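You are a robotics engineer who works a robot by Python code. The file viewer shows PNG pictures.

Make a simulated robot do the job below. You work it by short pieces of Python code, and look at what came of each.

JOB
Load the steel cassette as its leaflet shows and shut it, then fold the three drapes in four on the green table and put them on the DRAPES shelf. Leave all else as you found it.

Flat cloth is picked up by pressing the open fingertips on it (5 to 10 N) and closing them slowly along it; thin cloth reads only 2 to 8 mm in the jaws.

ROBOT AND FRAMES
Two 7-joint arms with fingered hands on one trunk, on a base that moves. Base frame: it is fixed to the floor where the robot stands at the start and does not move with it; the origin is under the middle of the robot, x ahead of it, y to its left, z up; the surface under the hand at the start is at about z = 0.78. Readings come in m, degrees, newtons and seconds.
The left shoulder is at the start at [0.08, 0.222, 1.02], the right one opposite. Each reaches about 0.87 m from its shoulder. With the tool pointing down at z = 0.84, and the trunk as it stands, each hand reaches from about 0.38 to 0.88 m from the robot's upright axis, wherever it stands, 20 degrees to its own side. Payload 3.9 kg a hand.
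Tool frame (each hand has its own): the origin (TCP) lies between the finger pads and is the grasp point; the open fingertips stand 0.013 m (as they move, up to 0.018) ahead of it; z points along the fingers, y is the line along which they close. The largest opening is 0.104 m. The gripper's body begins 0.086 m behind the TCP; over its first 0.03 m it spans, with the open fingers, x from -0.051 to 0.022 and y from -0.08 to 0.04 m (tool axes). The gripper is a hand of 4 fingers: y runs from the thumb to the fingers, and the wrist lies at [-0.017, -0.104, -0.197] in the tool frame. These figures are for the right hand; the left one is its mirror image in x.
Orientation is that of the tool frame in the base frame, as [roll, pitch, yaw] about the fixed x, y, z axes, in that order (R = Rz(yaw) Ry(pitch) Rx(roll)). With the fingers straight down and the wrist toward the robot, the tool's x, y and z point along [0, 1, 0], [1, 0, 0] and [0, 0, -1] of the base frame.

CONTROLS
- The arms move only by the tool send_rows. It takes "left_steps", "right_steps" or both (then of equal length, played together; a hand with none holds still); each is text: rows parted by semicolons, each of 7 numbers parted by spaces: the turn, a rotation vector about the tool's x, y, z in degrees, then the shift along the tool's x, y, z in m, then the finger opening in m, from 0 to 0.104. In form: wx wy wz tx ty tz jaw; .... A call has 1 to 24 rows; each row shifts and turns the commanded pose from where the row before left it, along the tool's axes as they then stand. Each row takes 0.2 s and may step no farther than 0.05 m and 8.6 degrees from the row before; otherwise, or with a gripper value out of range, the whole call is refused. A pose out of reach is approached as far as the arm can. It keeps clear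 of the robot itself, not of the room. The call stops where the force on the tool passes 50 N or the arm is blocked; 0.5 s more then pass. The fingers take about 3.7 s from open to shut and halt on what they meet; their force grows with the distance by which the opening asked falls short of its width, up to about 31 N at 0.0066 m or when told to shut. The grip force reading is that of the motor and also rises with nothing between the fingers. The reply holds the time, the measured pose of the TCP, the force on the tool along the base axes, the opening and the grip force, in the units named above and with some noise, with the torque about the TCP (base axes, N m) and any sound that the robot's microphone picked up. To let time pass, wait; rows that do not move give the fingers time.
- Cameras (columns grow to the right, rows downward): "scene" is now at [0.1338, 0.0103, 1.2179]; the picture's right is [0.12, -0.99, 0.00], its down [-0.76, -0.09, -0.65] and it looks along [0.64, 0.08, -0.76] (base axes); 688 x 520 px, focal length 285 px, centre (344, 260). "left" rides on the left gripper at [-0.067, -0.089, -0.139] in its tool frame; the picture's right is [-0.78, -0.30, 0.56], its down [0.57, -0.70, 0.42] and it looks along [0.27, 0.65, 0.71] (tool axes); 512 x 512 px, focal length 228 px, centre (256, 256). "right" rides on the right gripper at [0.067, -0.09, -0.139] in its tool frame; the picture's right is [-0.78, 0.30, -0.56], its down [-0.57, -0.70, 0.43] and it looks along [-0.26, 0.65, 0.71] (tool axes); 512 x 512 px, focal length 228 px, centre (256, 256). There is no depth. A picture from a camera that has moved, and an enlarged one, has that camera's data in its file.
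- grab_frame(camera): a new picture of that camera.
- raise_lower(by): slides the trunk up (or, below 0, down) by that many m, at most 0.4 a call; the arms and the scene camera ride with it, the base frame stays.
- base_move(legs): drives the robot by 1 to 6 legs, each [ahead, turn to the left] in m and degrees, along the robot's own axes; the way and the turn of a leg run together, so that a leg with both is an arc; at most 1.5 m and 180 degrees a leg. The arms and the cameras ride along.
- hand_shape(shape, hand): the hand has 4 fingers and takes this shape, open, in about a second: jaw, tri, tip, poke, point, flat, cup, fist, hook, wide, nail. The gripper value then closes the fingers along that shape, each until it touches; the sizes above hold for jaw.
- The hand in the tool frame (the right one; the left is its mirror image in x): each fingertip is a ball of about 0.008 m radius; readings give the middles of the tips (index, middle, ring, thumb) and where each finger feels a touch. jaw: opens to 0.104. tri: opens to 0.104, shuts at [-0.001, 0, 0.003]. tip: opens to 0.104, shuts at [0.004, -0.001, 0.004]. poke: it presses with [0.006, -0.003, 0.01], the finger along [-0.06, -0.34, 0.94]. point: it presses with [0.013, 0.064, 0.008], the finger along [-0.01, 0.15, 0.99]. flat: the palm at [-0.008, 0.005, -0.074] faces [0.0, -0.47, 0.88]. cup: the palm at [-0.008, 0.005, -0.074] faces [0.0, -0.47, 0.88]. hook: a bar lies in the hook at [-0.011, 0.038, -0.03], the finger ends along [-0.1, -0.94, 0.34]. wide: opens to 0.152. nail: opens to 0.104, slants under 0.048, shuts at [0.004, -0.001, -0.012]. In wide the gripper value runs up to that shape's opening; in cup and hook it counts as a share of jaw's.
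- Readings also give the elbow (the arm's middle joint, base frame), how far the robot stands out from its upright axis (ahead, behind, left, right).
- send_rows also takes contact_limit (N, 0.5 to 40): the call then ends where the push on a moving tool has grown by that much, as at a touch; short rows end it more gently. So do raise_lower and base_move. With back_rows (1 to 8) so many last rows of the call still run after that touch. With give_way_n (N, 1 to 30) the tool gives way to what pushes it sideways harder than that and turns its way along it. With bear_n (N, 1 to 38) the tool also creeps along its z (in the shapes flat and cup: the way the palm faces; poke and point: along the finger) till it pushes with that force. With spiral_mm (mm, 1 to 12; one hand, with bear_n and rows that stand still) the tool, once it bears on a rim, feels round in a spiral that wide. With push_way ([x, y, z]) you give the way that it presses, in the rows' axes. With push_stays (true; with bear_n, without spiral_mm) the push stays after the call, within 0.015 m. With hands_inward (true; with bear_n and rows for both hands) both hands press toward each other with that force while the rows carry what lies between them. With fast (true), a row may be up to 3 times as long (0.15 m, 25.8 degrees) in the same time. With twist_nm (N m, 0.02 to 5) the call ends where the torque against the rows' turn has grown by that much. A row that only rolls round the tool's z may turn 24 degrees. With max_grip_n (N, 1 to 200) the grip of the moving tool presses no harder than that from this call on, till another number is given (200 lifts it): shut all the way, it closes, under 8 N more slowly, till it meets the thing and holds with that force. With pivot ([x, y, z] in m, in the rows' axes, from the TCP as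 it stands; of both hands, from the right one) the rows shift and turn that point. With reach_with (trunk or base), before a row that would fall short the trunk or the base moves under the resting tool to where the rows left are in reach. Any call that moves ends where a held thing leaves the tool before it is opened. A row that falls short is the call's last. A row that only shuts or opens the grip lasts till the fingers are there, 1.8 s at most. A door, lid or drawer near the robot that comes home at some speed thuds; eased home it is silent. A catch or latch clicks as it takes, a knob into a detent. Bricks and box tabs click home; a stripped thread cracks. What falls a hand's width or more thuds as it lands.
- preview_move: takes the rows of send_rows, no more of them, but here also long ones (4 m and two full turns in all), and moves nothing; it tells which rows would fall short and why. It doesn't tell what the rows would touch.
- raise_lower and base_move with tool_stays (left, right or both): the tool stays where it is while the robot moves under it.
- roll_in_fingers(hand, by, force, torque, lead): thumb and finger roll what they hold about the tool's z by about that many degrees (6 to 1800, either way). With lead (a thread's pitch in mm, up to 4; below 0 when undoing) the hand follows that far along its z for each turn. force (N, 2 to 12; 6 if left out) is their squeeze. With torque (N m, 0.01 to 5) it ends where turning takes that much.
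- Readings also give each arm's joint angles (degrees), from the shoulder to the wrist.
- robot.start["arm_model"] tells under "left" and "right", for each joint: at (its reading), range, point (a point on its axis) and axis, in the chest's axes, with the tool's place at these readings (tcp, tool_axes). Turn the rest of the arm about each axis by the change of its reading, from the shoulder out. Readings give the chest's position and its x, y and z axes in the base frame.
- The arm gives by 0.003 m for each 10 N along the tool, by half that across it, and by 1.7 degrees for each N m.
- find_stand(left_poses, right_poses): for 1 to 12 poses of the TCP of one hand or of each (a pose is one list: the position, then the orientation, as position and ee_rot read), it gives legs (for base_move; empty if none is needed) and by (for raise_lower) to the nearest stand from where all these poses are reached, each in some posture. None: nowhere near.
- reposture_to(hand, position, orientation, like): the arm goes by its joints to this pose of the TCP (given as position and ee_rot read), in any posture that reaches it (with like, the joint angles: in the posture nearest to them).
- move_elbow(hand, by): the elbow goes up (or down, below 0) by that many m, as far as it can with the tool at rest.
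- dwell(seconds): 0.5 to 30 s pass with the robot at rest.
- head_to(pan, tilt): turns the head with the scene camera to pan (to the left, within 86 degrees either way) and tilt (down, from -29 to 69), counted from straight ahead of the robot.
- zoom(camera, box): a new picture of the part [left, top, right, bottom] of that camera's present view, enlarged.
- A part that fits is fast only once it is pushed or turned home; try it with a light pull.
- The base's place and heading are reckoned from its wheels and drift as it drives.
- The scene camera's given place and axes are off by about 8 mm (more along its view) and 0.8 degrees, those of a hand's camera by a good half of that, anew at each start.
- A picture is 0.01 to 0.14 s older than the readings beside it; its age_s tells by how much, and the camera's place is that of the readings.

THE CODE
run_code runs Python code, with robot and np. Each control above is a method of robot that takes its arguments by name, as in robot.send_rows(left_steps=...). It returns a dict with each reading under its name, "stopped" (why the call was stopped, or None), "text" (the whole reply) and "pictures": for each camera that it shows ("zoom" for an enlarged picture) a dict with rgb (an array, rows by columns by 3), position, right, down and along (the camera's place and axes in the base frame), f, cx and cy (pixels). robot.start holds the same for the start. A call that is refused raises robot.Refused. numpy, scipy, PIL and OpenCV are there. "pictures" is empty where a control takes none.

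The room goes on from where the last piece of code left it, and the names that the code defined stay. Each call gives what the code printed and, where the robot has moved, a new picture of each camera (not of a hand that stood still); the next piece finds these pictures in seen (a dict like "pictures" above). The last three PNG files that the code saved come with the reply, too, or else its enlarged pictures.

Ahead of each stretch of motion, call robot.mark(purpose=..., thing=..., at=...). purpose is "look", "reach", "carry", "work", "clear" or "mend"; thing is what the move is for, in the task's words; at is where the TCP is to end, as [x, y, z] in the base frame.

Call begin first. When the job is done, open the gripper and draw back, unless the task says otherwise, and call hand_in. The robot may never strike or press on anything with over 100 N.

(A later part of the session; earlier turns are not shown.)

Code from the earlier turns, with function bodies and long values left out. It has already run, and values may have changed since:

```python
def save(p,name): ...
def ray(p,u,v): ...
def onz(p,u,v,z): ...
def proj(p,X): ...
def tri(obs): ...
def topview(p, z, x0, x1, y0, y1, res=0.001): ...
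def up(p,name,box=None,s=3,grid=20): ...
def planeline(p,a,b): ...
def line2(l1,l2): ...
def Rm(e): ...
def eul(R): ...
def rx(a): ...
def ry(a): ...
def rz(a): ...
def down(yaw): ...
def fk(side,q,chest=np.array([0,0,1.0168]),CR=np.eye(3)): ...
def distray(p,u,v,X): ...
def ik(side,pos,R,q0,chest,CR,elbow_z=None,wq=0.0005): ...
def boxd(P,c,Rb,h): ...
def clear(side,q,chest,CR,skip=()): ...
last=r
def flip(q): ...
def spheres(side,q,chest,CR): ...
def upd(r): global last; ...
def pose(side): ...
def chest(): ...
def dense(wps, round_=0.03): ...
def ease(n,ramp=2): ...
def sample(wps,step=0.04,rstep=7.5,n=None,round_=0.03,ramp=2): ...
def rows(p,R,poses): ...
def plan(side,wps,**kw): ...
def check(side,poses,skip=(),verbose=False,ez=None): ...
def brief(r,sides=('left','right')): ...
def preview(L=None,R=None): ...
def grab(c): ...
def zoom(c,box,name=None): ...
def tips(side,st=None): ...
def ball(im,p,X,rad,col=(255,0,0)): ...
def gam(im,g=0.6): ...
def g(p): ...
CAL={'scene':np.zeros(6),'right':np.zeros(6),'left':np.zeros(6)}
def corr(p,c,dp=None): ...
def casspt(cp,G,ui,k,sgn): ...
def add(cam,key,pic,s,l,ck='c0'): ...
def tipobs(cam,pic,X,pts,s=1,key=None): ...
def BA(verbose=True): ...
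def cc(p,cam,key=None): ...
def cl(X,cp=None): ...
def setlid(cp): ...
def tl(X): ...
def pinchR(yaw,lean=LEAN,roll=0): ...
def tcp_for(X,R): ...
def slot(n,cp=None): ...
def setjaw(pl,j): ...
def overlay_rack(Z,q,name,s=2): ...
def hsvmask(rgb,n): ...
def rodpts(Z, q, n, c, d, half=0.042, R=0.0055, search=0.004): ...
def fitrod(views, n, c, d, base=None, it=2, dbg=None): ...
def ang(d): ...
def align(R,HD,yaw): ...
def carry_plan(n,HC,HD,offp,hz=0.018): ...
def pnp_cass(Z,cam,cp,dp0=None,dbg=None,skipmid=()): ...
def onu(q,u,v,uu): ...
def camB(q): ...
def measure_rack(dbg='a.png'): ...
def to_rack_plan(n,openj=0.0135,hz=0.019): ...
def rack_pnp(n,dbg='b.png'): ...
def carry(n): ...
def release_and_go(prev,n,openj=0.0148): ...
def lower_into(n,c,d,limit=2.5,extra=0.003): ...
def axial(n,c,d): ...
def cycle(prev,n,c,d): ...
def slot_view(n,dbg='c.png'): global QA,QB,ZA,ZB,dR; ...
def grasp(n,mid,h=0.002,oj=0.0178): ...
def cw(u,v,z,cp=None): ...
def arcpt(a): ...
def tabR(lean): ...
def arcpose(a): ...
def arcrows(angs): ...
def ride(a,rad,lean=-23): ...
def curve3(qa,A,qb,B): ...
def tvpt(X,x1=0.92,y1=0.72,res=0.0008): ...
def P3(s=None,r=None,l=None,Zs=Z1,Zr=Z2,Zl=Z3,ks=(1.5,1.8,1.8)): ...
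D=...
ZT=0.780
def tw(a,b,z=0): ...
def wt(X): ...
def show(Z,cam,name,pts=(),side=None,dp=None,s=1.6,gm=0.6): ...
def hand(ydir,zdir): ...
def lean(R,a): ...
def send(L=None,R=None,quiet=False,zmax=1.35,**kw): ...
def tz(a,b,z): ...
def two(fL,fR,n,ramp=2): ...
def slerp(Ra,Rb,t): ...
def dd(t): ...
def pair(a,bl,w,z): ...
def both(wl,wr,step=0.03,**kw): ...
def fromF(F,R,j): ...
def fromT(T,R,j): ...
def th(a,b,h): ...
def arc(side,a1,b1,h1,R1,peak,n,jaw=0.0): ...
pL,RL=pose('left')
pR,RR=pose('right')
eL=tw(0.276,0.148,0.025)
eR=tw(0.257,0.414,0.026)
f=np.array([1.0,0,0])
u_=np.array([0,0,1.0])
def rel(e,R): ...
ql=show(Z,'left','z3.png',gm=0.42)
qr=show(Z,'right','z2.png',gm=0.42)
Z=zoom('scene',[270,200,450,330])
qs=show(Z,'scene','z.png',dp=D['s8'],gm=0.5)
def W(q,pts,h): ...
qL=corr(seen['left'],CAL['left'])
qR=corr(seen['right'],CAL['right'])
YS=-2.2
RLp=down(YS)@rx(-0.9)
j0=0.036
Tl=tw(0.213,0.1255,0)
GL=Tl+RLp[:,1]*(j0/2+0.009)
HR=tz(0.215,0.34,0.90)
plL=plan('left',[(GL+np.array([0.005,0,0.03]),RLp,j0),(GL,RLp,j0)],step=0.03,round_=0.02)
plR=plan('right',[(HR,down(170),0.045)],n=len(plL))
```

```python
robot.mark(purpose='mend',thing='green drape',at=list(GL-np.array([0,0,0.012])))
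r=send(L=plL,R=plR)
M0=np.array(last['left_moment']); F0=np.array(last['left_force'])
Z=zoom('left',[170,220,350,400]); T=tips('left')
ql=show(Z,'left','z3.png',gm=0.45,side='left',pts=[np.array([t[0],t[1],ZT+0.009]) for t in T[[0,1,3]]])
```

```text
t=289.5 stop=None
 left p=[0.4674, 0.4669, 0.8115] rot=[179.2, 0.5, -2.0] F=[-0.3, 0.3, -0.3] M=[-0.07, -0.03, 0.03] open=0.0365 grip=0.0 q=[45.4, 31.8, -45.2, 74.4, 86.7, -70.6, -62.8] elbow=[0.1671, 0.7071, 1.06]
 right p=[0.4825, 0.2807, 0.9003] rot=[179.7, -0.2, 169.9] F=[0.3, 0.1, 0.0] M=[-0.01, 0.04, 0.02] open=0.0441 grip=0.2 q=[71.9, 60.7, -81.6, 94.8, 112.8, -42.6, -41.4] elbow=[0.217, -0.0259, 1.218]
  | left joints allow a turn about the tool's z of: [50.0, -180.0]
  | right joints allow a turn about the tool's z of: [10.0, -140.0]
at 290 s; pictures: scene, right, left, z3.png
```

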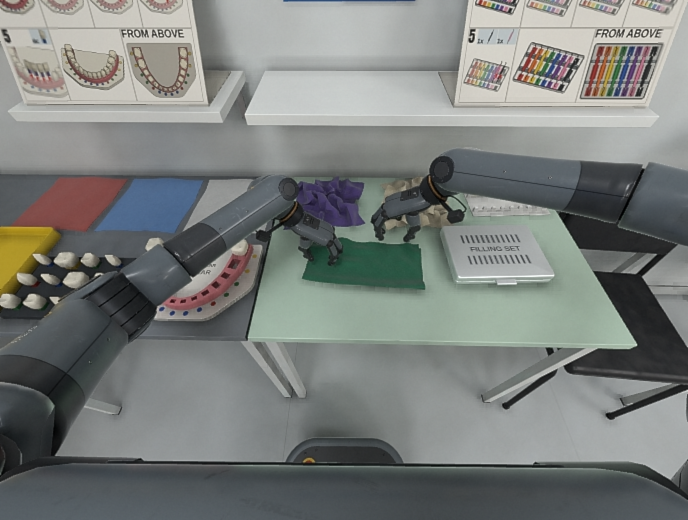

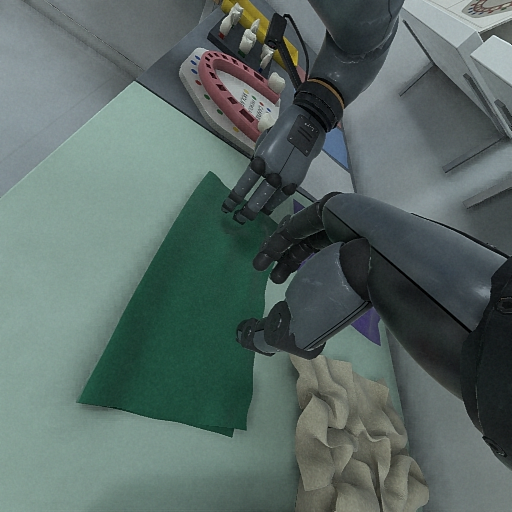

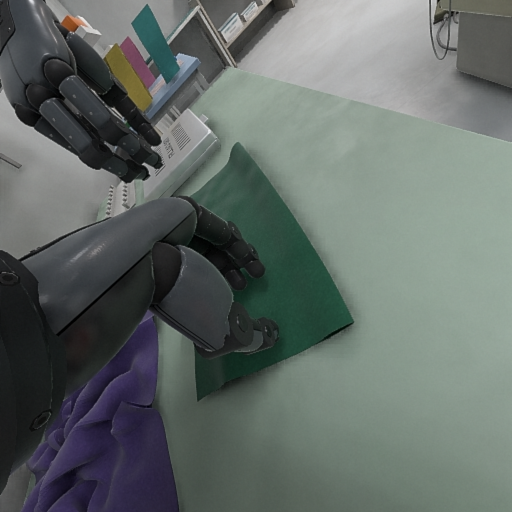

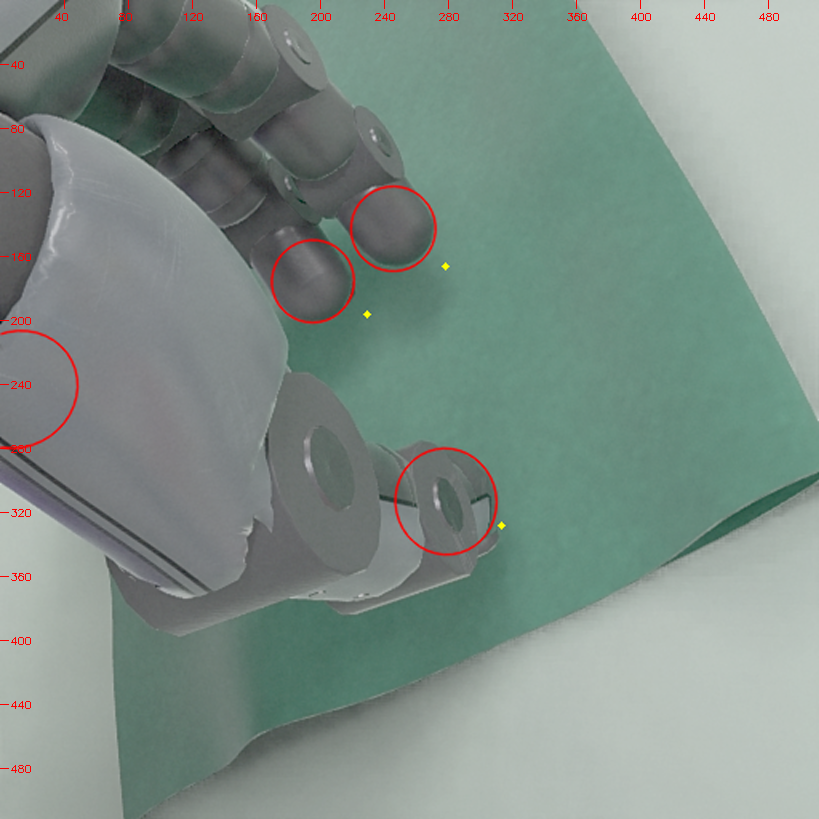

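```python
print(W(ql,[(340,393),(250,430),(400,361)],0.009))
def centroid(side,F0,M0):
    F=np.array(last[side+'_force'])-F0; M=np.array(last[side+'_moment'])-M0; R=pose(side)[1]
    r=np.array([-M[1]/F[2],M[0]/F[2],0]); return (R.T@r)[:2].round(4),F.round(1)
p,R=pose('left'); p1=p-np.array([0,0,0.006])
r=send(L=[(p1,R,j0)]*5,bear_n=7); print(centroid('left',F0,M0)); print(tips('left'))
```

```text
[[0.214, 0.108], [0.242, 0.114], [0.196, 0.107]]
t=290.9 stop=None
 left p=[0.4676, 0.4659, 0.7941] rot=[179.4, 0.3, -1.9] F=[-0.8, 1.4, 7.2] M=[0.18, -0.09, 0.05] open=0.0369 grip=0.1 q=[45.1, 30.1, -45.9, 71.3, 86.1, -69.4, -64.9] elbow=[0.167, 0.6991, 1.0551]
  | left_mean force: [-0.25, 0.59, 1.89]
  | right_mean force: [0.25, 0.12, -0.13]
  | left joints allow a turn about the tool's z of: [40.0, -180.0]
(array([ 0.0069, -0.0336]), array([-0.5,  1.1,  7.5]))
[[0.4579 0.4412 0.7907]
 [0.4777 0.4393 0.7901]
 [0.4976 0.4722 0.8477]
 [0.4691 0.4939 0.7911]]
at 291 s; pictures: scene, left
```

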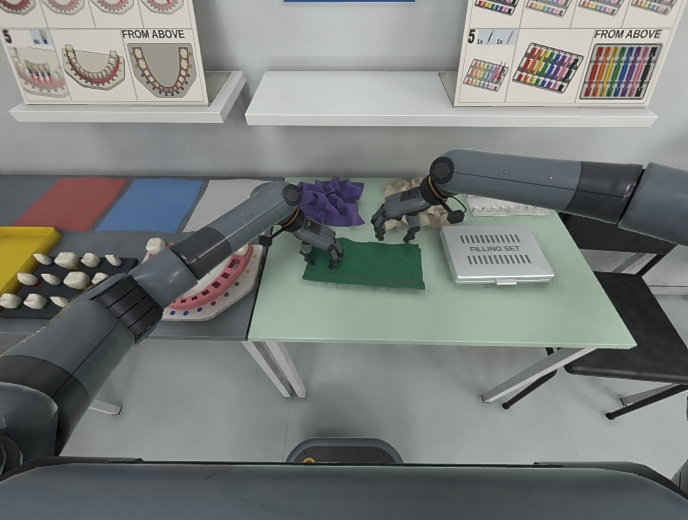

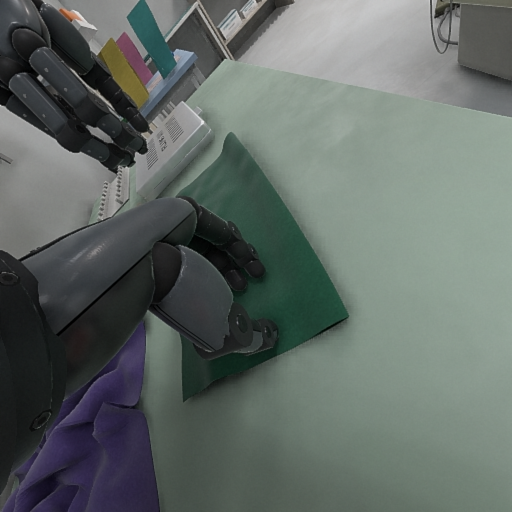

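```python
p,R=pose('left'); R2=R@rx(0.9); yv=R[:,1]*np.array([1,1,0])
js=(j0,0.030,0.024,0.018,0.012,0.0,0.0)
pl=[(p+yv*min(j0-j,j0-0.008)/2*0.9,R2,j) for j in js]
r=send(L=pl,bear_n=7,max_grip_n=12); print(centroid('left',F0,M0)); print(last['left_fingertips'])
Z=zoom('left',[150,200,370,420]); ql=show(Z,'left','z3.png',gm=0.45)
Z=zoom('scene',[280,215,380,300]); qs=show(Z,'scene','z.png',dp=D['s8'],gm=0.5)
```

```text
t=292.8 stop=None
 left p=[0.4672, 0.4529, 0.792] rot=[179.7, 0.2, -1.9] F=[-1.0, 0.1, 8.3] M=[-0.1, 0.02, 0.02] open=0.0144 grip=12.4 q=[45.5, 28.8, -46.6, 71.2, 84.9, -68.7, -63.6] elbow=[0.17, 0.692, 1.0541]
  | left joints allow a turn about the tool's z of: [40.0, -170.0]
(array([-0.0057,  0.0037]), array([-0.7, -0.2,  8.6]))
[[-0.0082, 0.0113, 0.0034], [0.0105, 0.01, 0.0023], [0.0295, -0.0047, -0.0644], [-0.002, -0.0077, -0.0001]]
at 293 s; pictures: scene, left, z3.png, z.png
```

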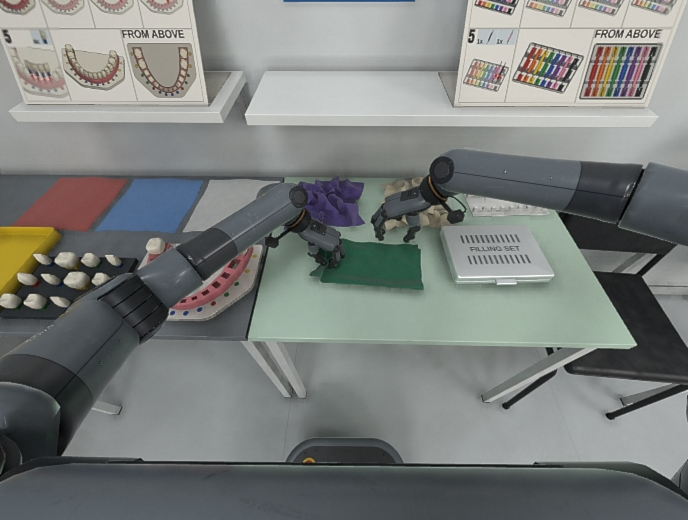

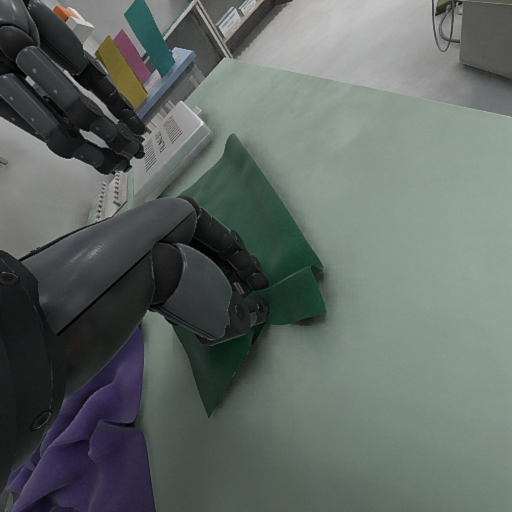

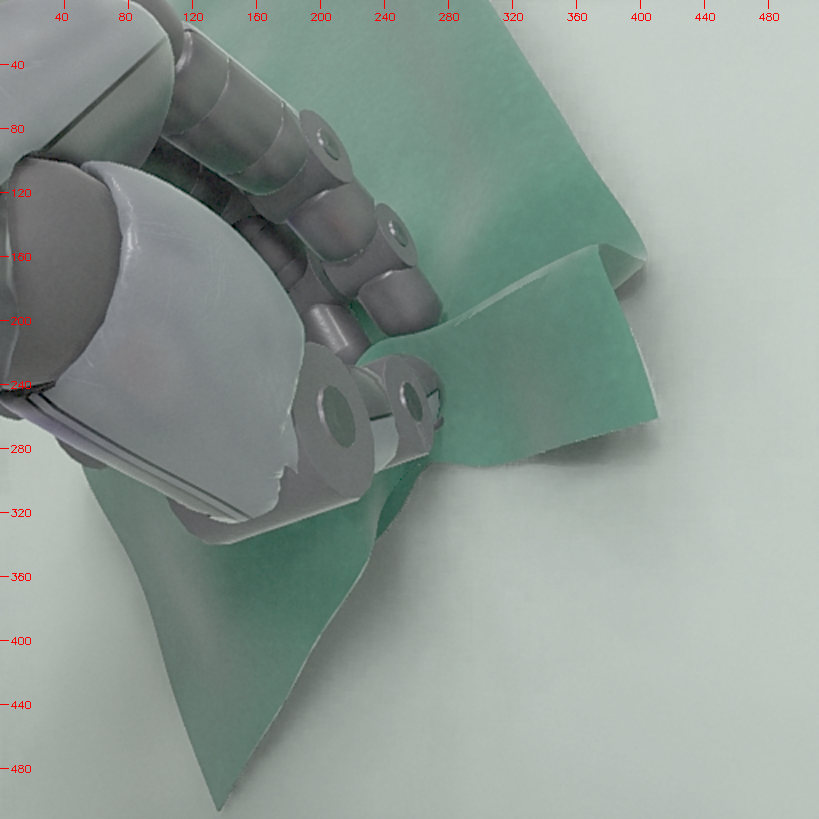

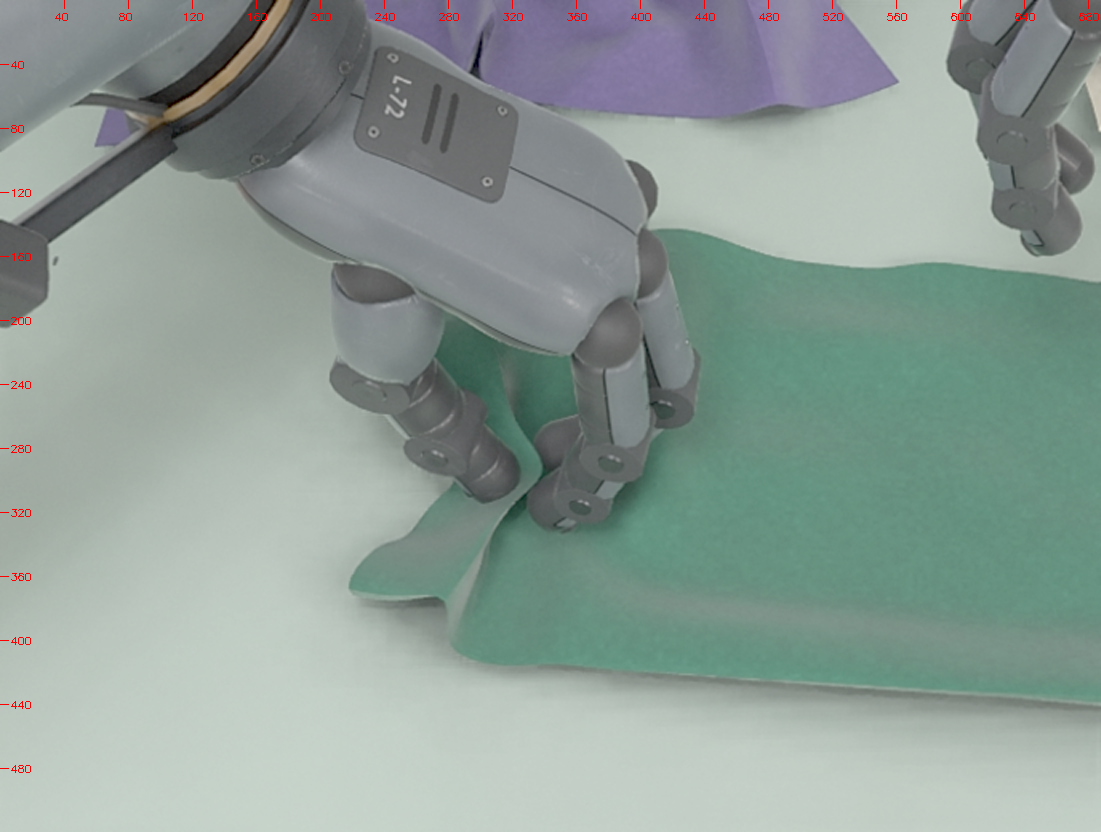

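```python
pP,RP=pose('left'); pPL=pP.copy()
e=pP+np.array([0.004,-0.035,0.095])
robot.mark(purpose='mend',thing='green drape',at=list(e))
pl=plan('left',[(pP+np.array([0,-0.004,0.04]),RP,0),(e,rx(18)@RP if False else RP,0)],step=0.02)
r=send(L=pl)
Z=zoom('left',[130,200,400,470]); ql=show(Z,'left','z3.png',gm=0.42)
Z=zoom('right',[130,100,330,300]); qr=show(Z,'right','z2.png',gm=0.42)
Z=zoom('scene',[280,195,420,305]); qs=show(Z,'scene','z.png',dp=D['s8'],gm=0.5)
```

```text
t=295.2 stop=None
 left p=[0.4712, 0.4184, 0.8824] rot=[179.9, 0.3, -2.0] F=[-0.1, 0.3, -0.9] M=[-0.06, -0.01, -0.01] open=0.0049 grip=11.7 q=[50.3, 30.5, -44.3, 80.8, 84.5, -74.2, -51.6] elbow=[0.1849, 0.696, 1.077]
  | left joints allow a turn about the tool's z of: [60.0, -160.0]
at 296 s; pictures: scene, left, z3.png, z2.png, z.png
```

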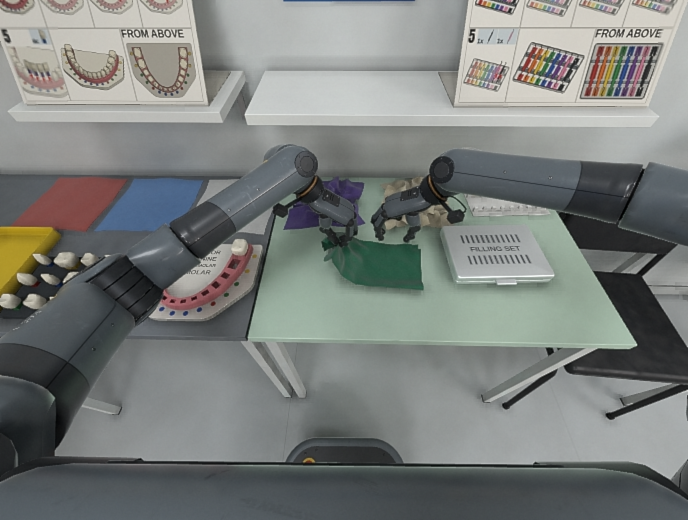

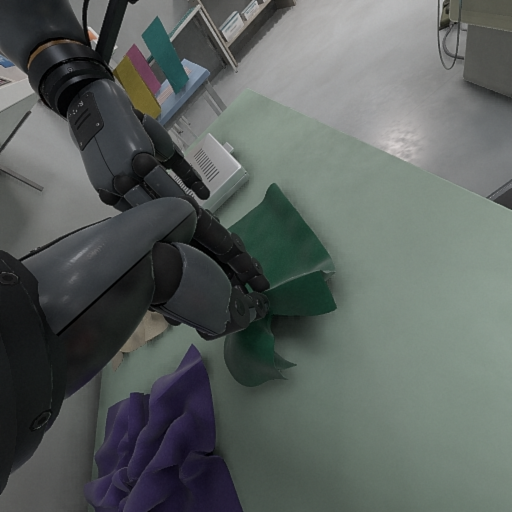

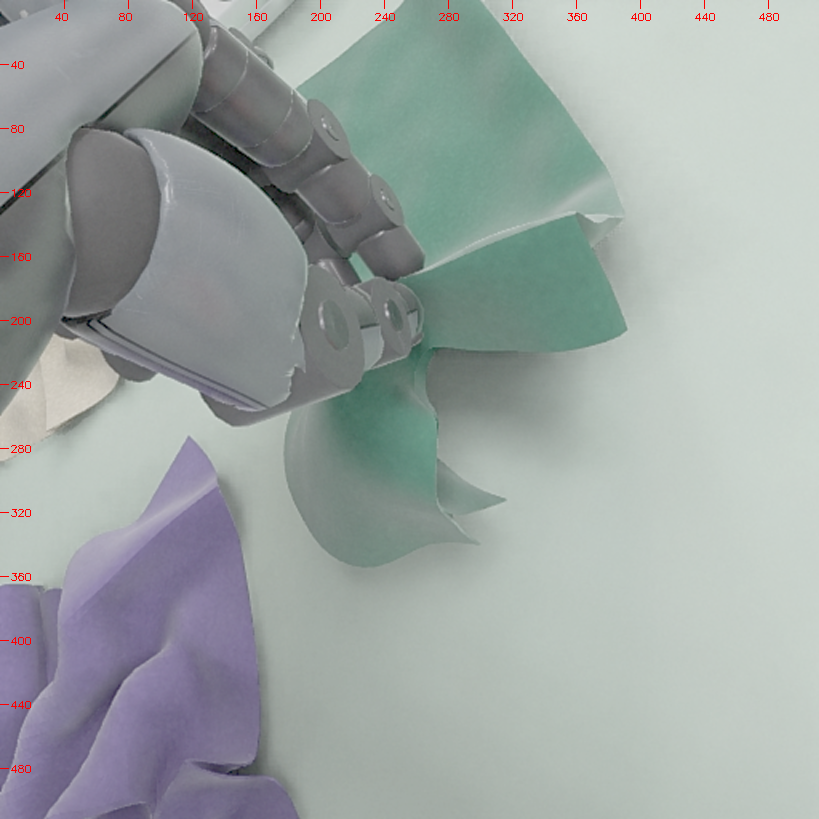

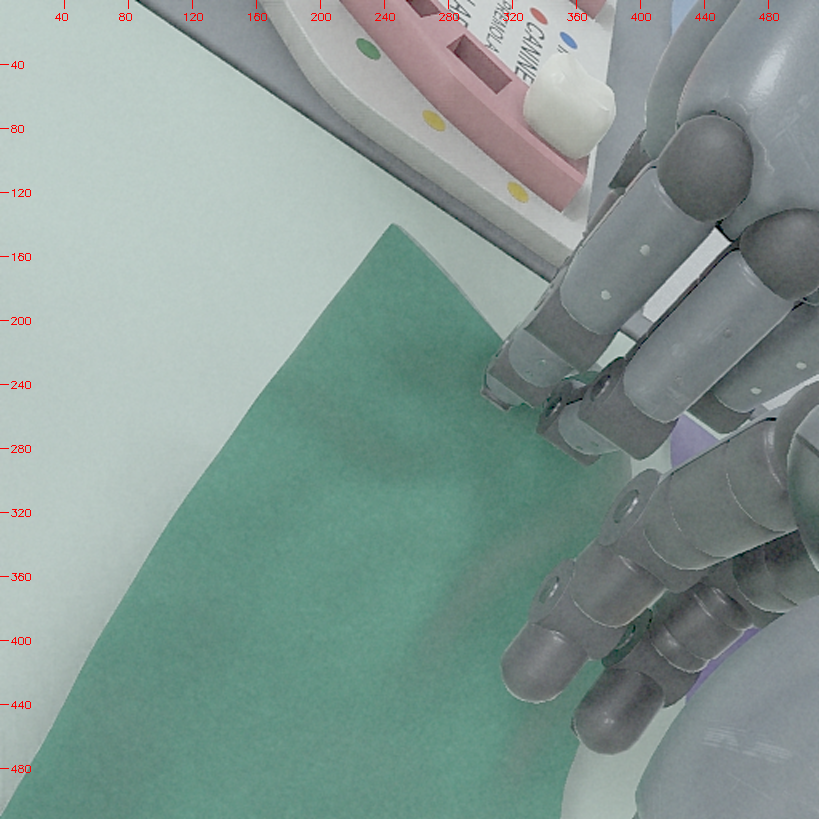

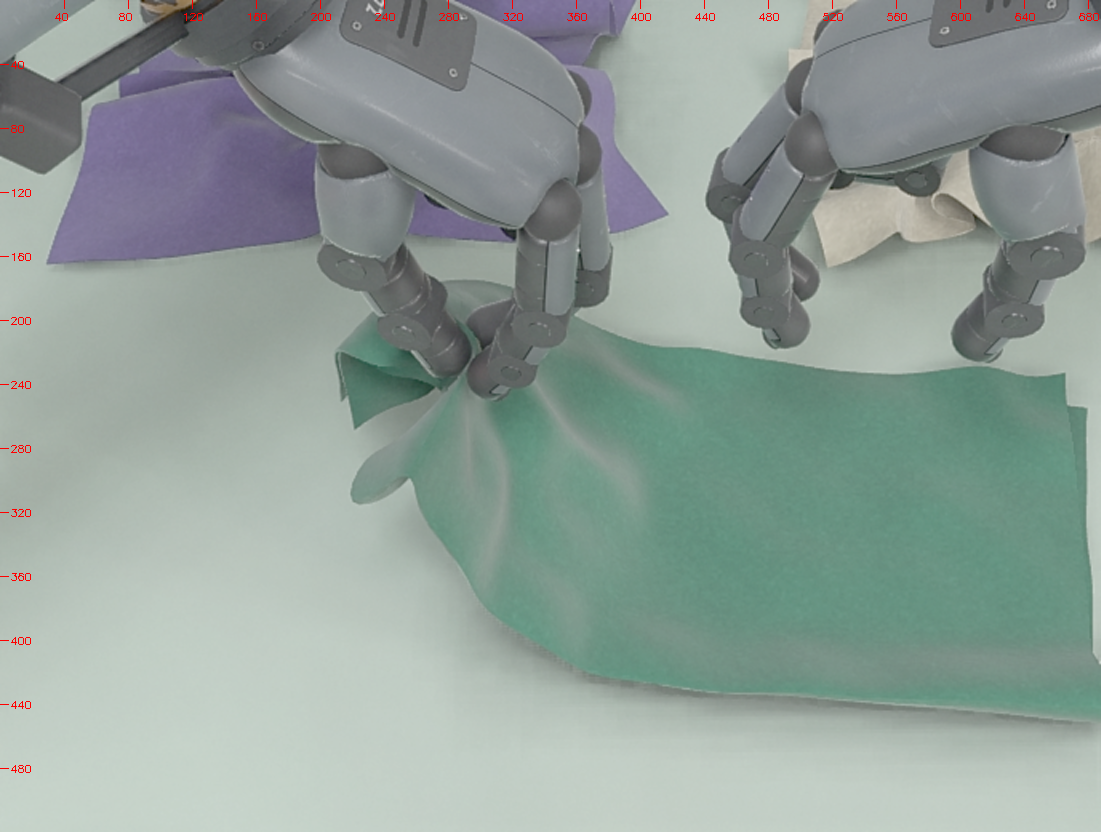

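```python
Z=zoom('scene',[312,232,352,268]); qs2=show(Z,'scene','z.png',dp=D['s8'],gm=0.45)
Z=zoom('left',[210,305,310,405]); ql2=show(Z,'left','z3.png',gm=0.4)
print(wt(pose('left')[0]))
for a in [(221,267),(213,251)]:
    for b in [(299,339),(316,312)]:
        X,e=tri([(qs,*a),(ql,*b)]); print(a,b,wt(X).round(3),e)
X,e=tri([(qs,222,313),(ql,391,205)]); print('near corner',wt(X).round(3),e)
```

```text
[0.2119 0.202  0.1024]
(221, 267) (299, 339) [0.252 0.163 0.013] [0.0008, 0.0008]
(221, 267) (316, 312) [0.23  0.164 0.037] [0.0016, 0.0016]
(213, 251) (299, 339) [0.244 0.159 0.035] [0.0011, 0.0011]
(213, 251) (316, 312) [0.224 0.16  0.056] [0.0033, 0.0033]
near corner [0.168 0.171 0.076] [0.0016, 0.0016]
at 296 s; pictures: z.png, z3.png
```

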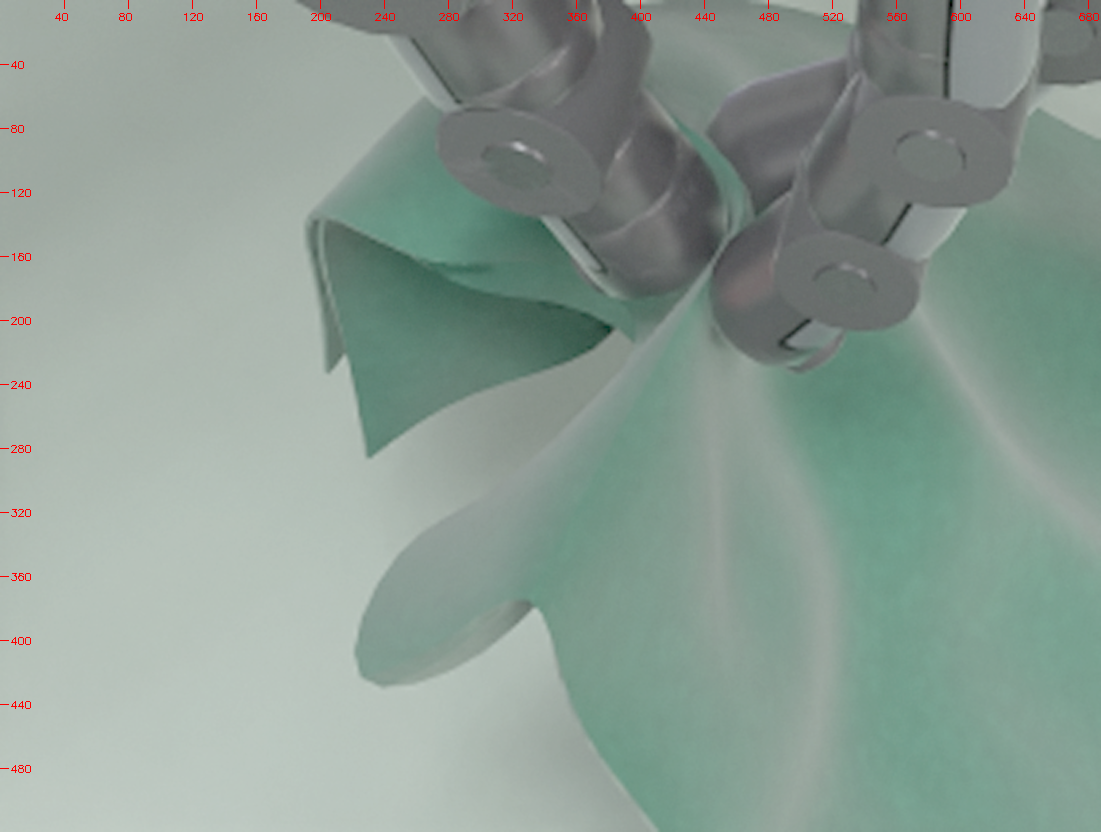

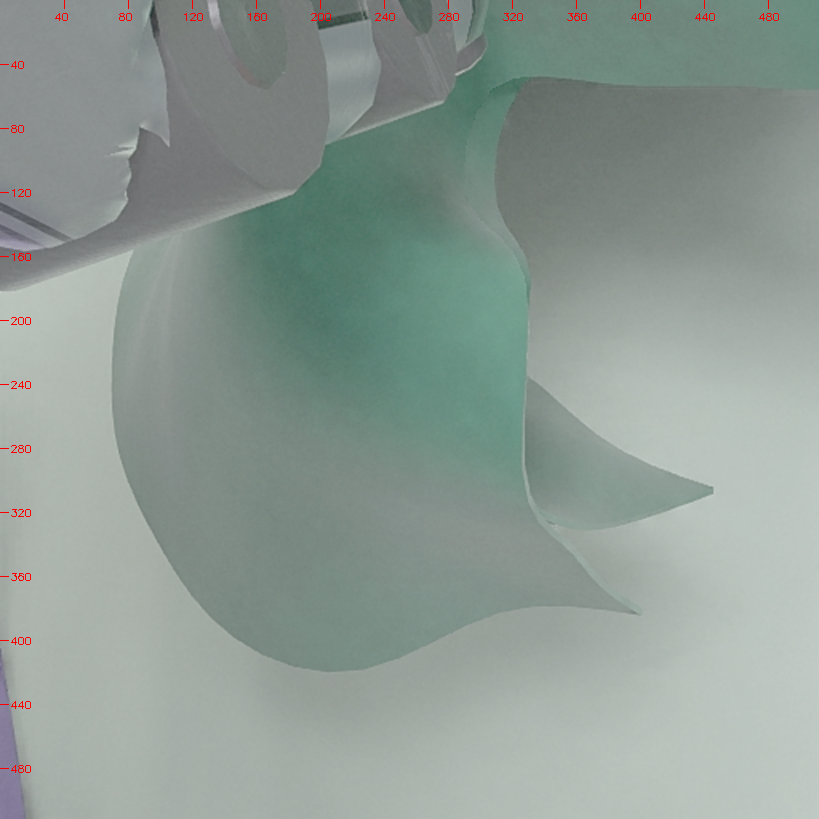

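```python
p,R=pose('left')
wp=[(tw(0.208,0.205,0.070),R,0),(tw(0.15,0.207,0.056),rz(8)@R,0),(tw(0.10,0.197,0.022),rz(22)@R,0)]
pl=plan('left',wp,step=0.02,round_=0.015); print(len(pl)); check('left',pl)
robot.mark(purpose='mend',thing='green drape',at=list(wp[-1][0]))
r=send(L=pl)
Z=zoom('left',[100,150,420,470]); ql=show(Z,'left','z3.png',gm=0.42)
Z=zoom('right',[50,100,350,450]); qr=show(Z,'right','z2.png',gm=0.42)
Z=zoom('scene',[270,210,450,346]); qs=show(Z,'scene','z.png',dp=D['s8'],gm=0.5)
```

```text
10
end q [ 24.  39. -49. 110.  55. -59. -19.] {'table': (0.036, 'hand', 9), 'shelf': (0.092, 'wrist', 0), 'shelf2': (0.143, 'wrist', 0), 'wall': (0.322, 'wrist', 0), 'cass': (0.254, 'hand', 4), 'model': (0.122, 'fore', 9), 'leaflet': (0.309, 'hand', 0)}
t=297.9 stop=None
 left p=[0.3586, 0.418, 0.8022] rot=[180.0, 0.2, 20.0] F=[-0.3, 0.2, -0.1] M=[-0.06, -0.07, 0.02] open=0.0049 grip=11.9 q=[25.6, 40.0, -50.1, 110.4, 55.8, -57.2, -17.9] elbow=[0.077, 0.756, 1.0151]
  | left joints allow a turn about the tool's z of: [180.0, -120.0]
at 298 s; pictures: scene, left, z3.png, z2.png, z.png
```

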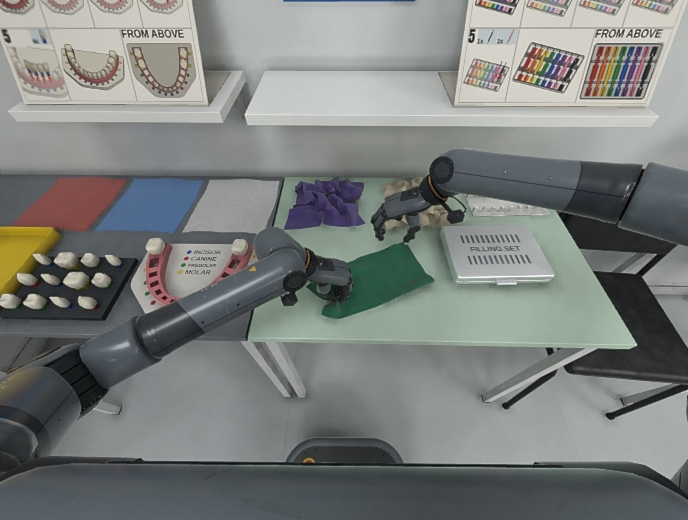

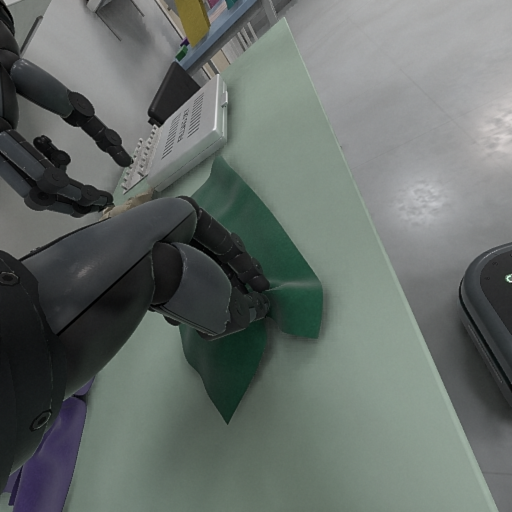

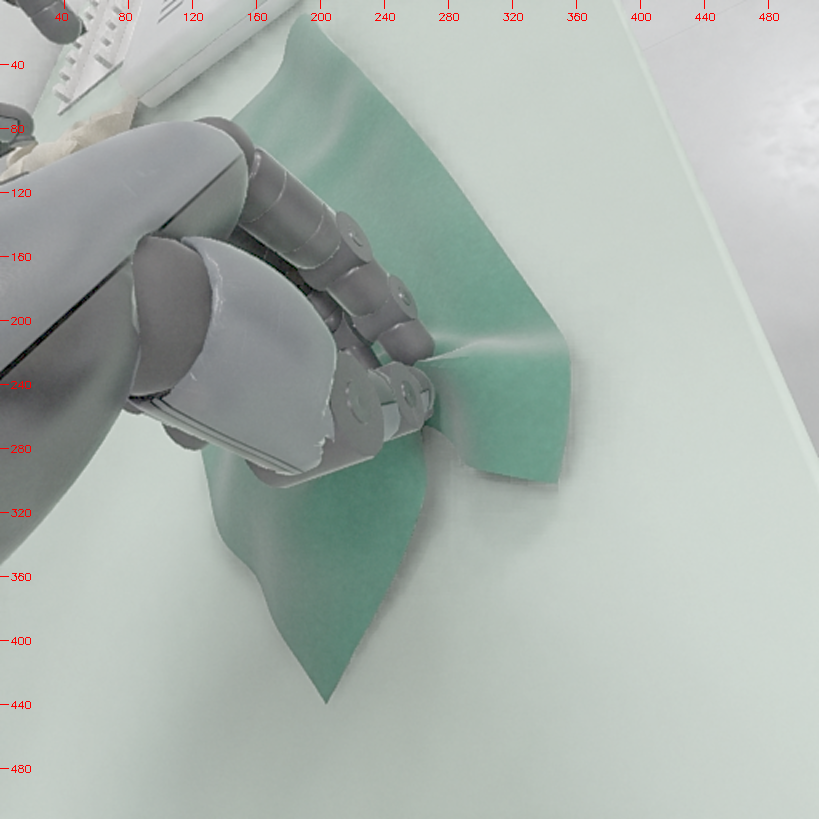

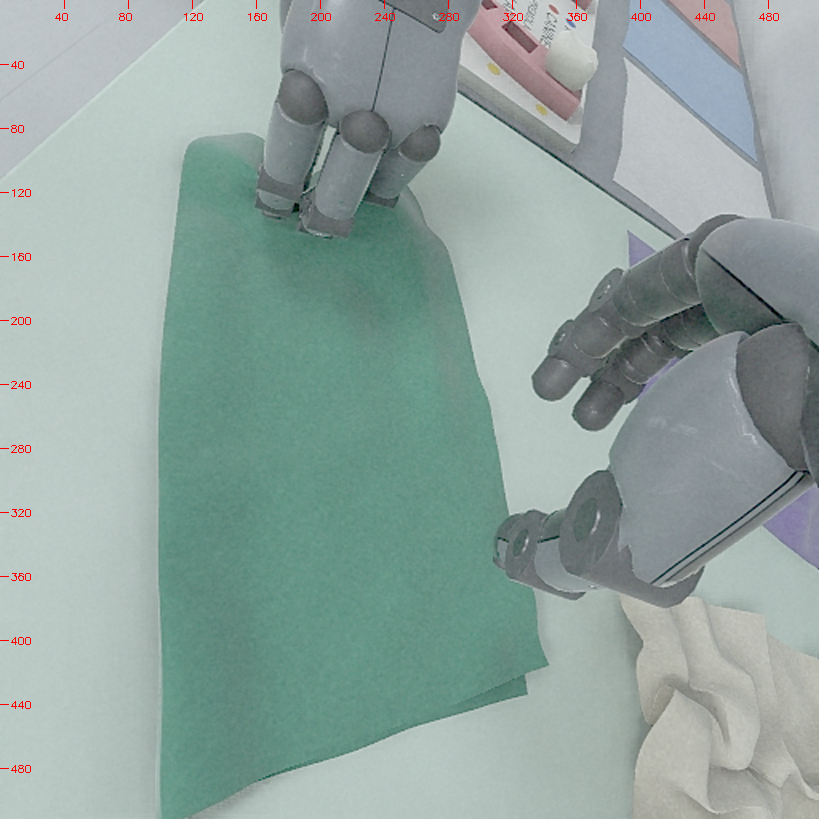

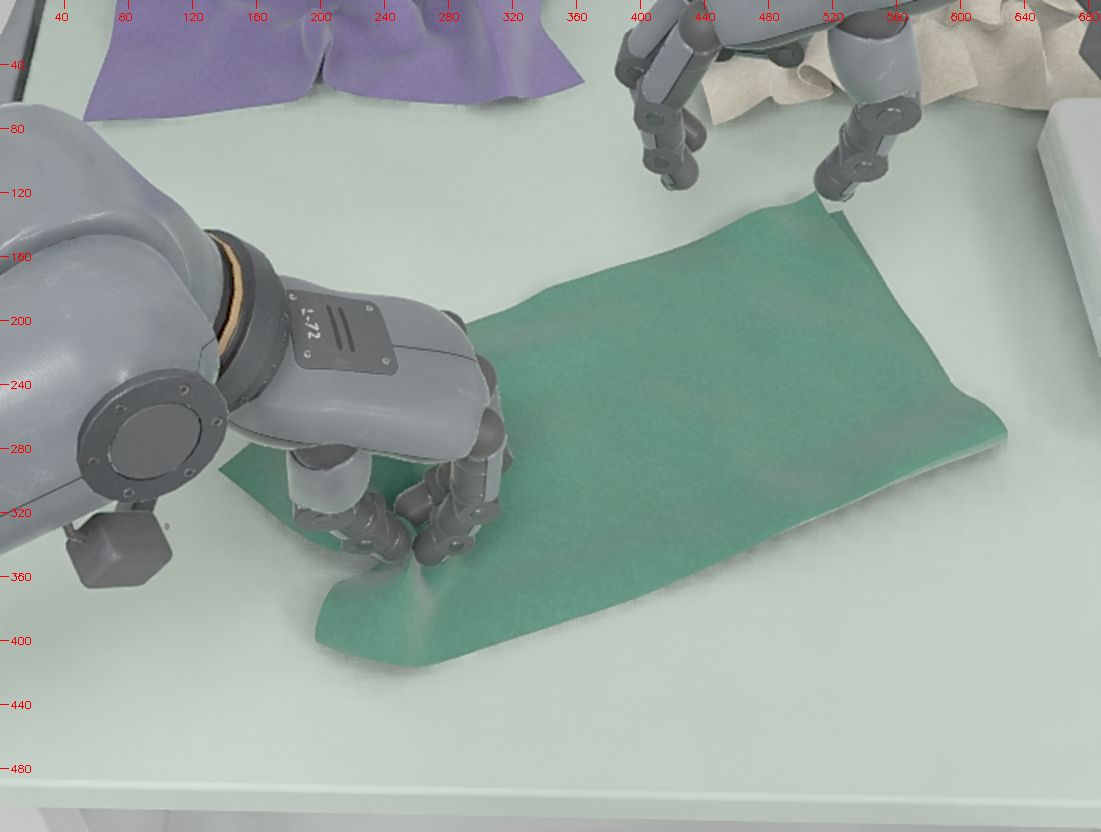

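```python
p,R=pose('left'); yv=R[:,1]*np.array([1,1,0]); p1=p-np.array([0,0,0.006])
robot.mark(purpose='clear',thing='green drape',at=list(p1))
js=(0.0,0.0,0.010,0.018,0.026,0.034,0.040)
pl=[(p1-yv*max(0,j-0.005)/2,R,j) for j in js]
r=send(L=pl,bear_n=4)
p,R=pose('left')
r=send(L=plan('left',[(p+np.array([0,0,0.045]),R,0.04)],step=0.025))
Z=zoom('left',[100,150,420,470]); ql=show(Z,'left','z3.png',gm=0.42)
Z=zoom('right',[50,100,350,450]); qr=show(Z,'right','z2.png',gm=0.42)
Z=zoom('scene',[270,210,450,346]); qs=show(Z,'scene','z.png',dp=D['s8'],gm=0.5)
```

```text
t=299.9 stop=None
 left p=[0.3529, 0.4341, 0.796] rot=[180.0, 0.3, 19.9] F=[-0.3, 0.2, -0.4] M=[-0.06, -0.06, 0.01] open=0.0373 grip=0.1 q=[23.8, 42.3, -49.4, 111.3, 57.1, -56.2, -19.7] elbow=[0.0671, 0.766, 1.0182]
  | left joints allow a turn about the tool's z of: [180.0, -120.0]
t=300.8 stop=None
 left p=[0.3526, 0.4336, 0.8422] rot=[180.0, 0.2, 19.9] F=[-0.2, 0.4, -0.4] M=[-0.08, -0.05, 0.01] open=0.0387 grip=0.1 q=[25.6, 44.6, -46.5, 117.0, 59.1, -60.7, -16.1] elbow=[0.073, 0.7751, 1.03]
  | left joints allow a turn about the tool's z of: [180.0, -130.0]
at 301 s; pictures: scene, left, z3.png, z2.png, z.png
```

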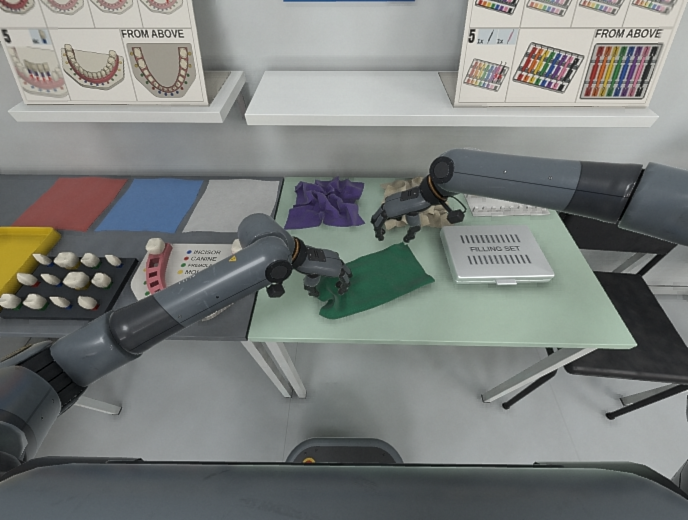

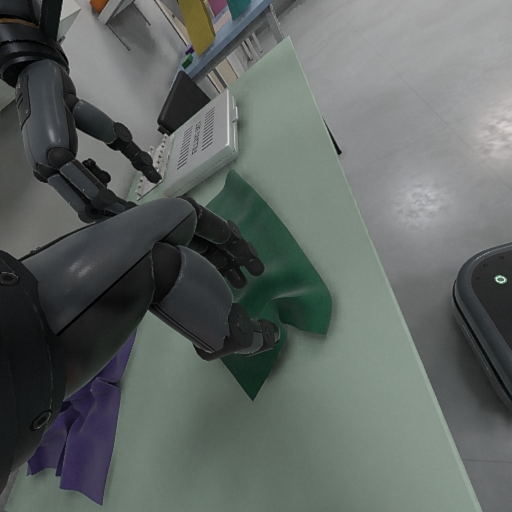

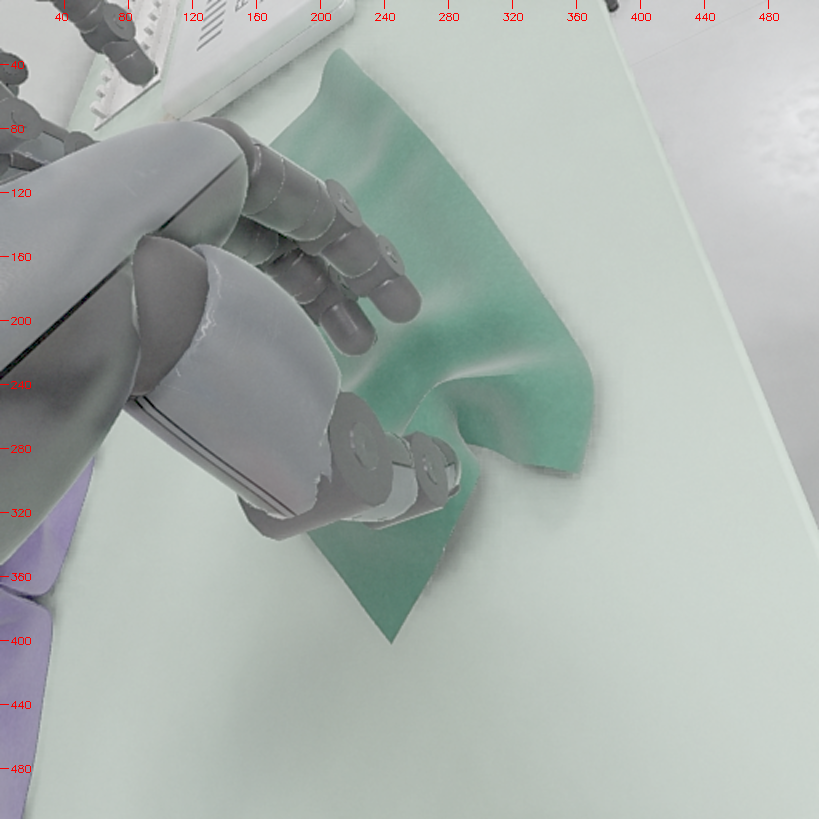

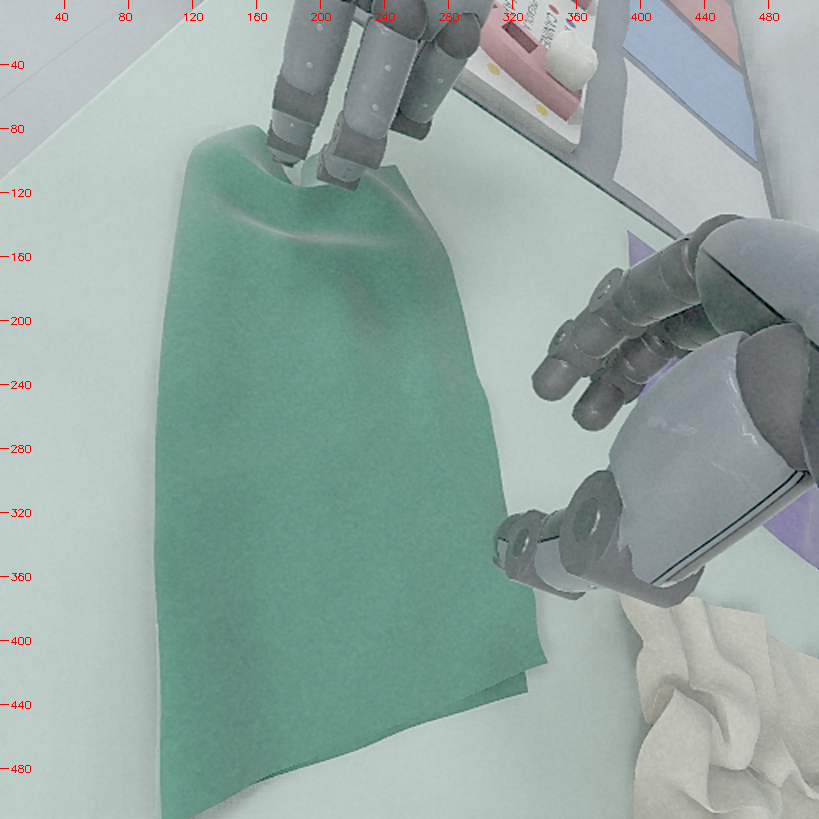

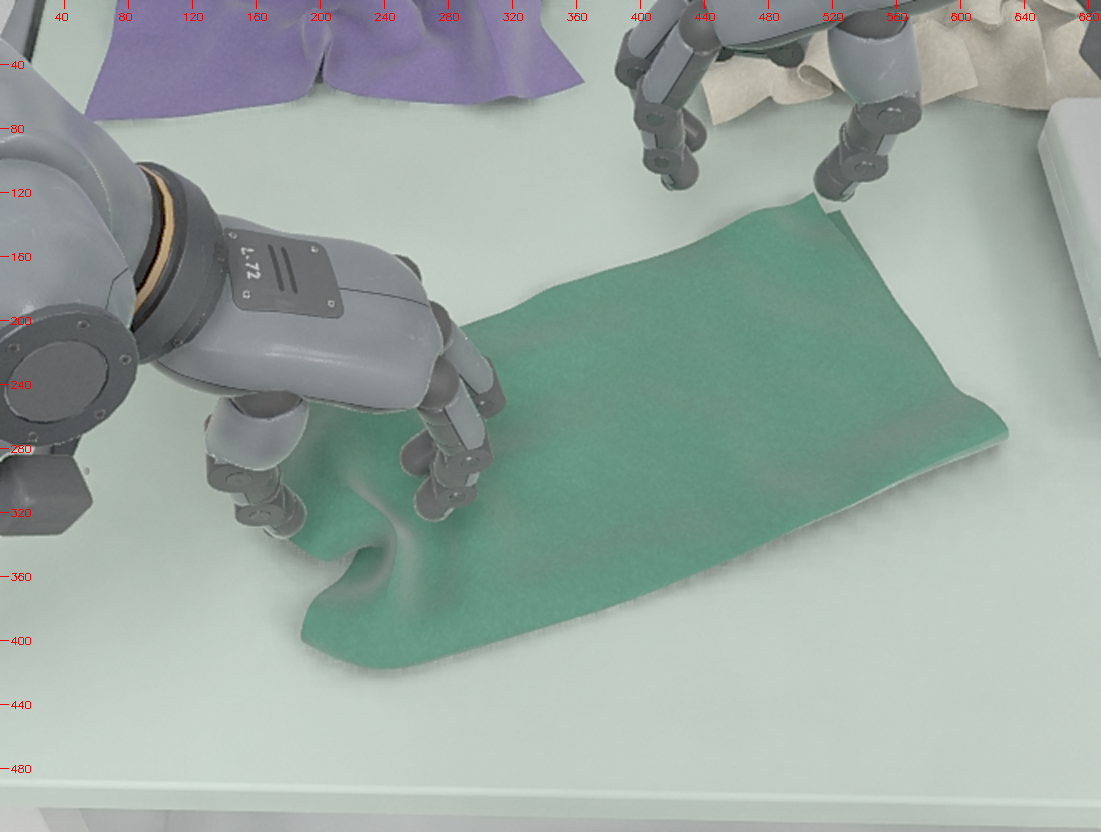

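```python
print('scene',W(qs,[(509,121),(526,132),(630,272),(565,193),(500,333),(400,374),(300,405),(188,398),(290,203),(345,180),(430,153)],0.007))
print('right',W(qr,[(342,414),(329,432),(180,482),(98,300),(100,420),(112,150),(300,240),(316,315),(248,103)],0.007))
print('left',W(ql,[(244,402),(361,296)],0.007))
```

```text
scene [[0.295, 0.391], [0.284, 0.402], [0.159, 0.459], [0.227, 0.424], [0.11, 0.365], [0.079, 0.297], [0.057, 0.233], [0.06, 0.162], [0.215, 0.225], [0.237, 0.265], [0.263, 0.329]]
right [[0.296, 0.385], [0.286, 0.398], [0.19, 0.437], [0.107, 0.354], [0.137, 0.414], [0.065, 0.247], [0.229, 0.251], [0.259, 0.315], [0.137, 0.119]]
left [[0.137, 0.113], [0.061, 0.156]]
at 301 s; pictures: none, as the robot has not moved
```

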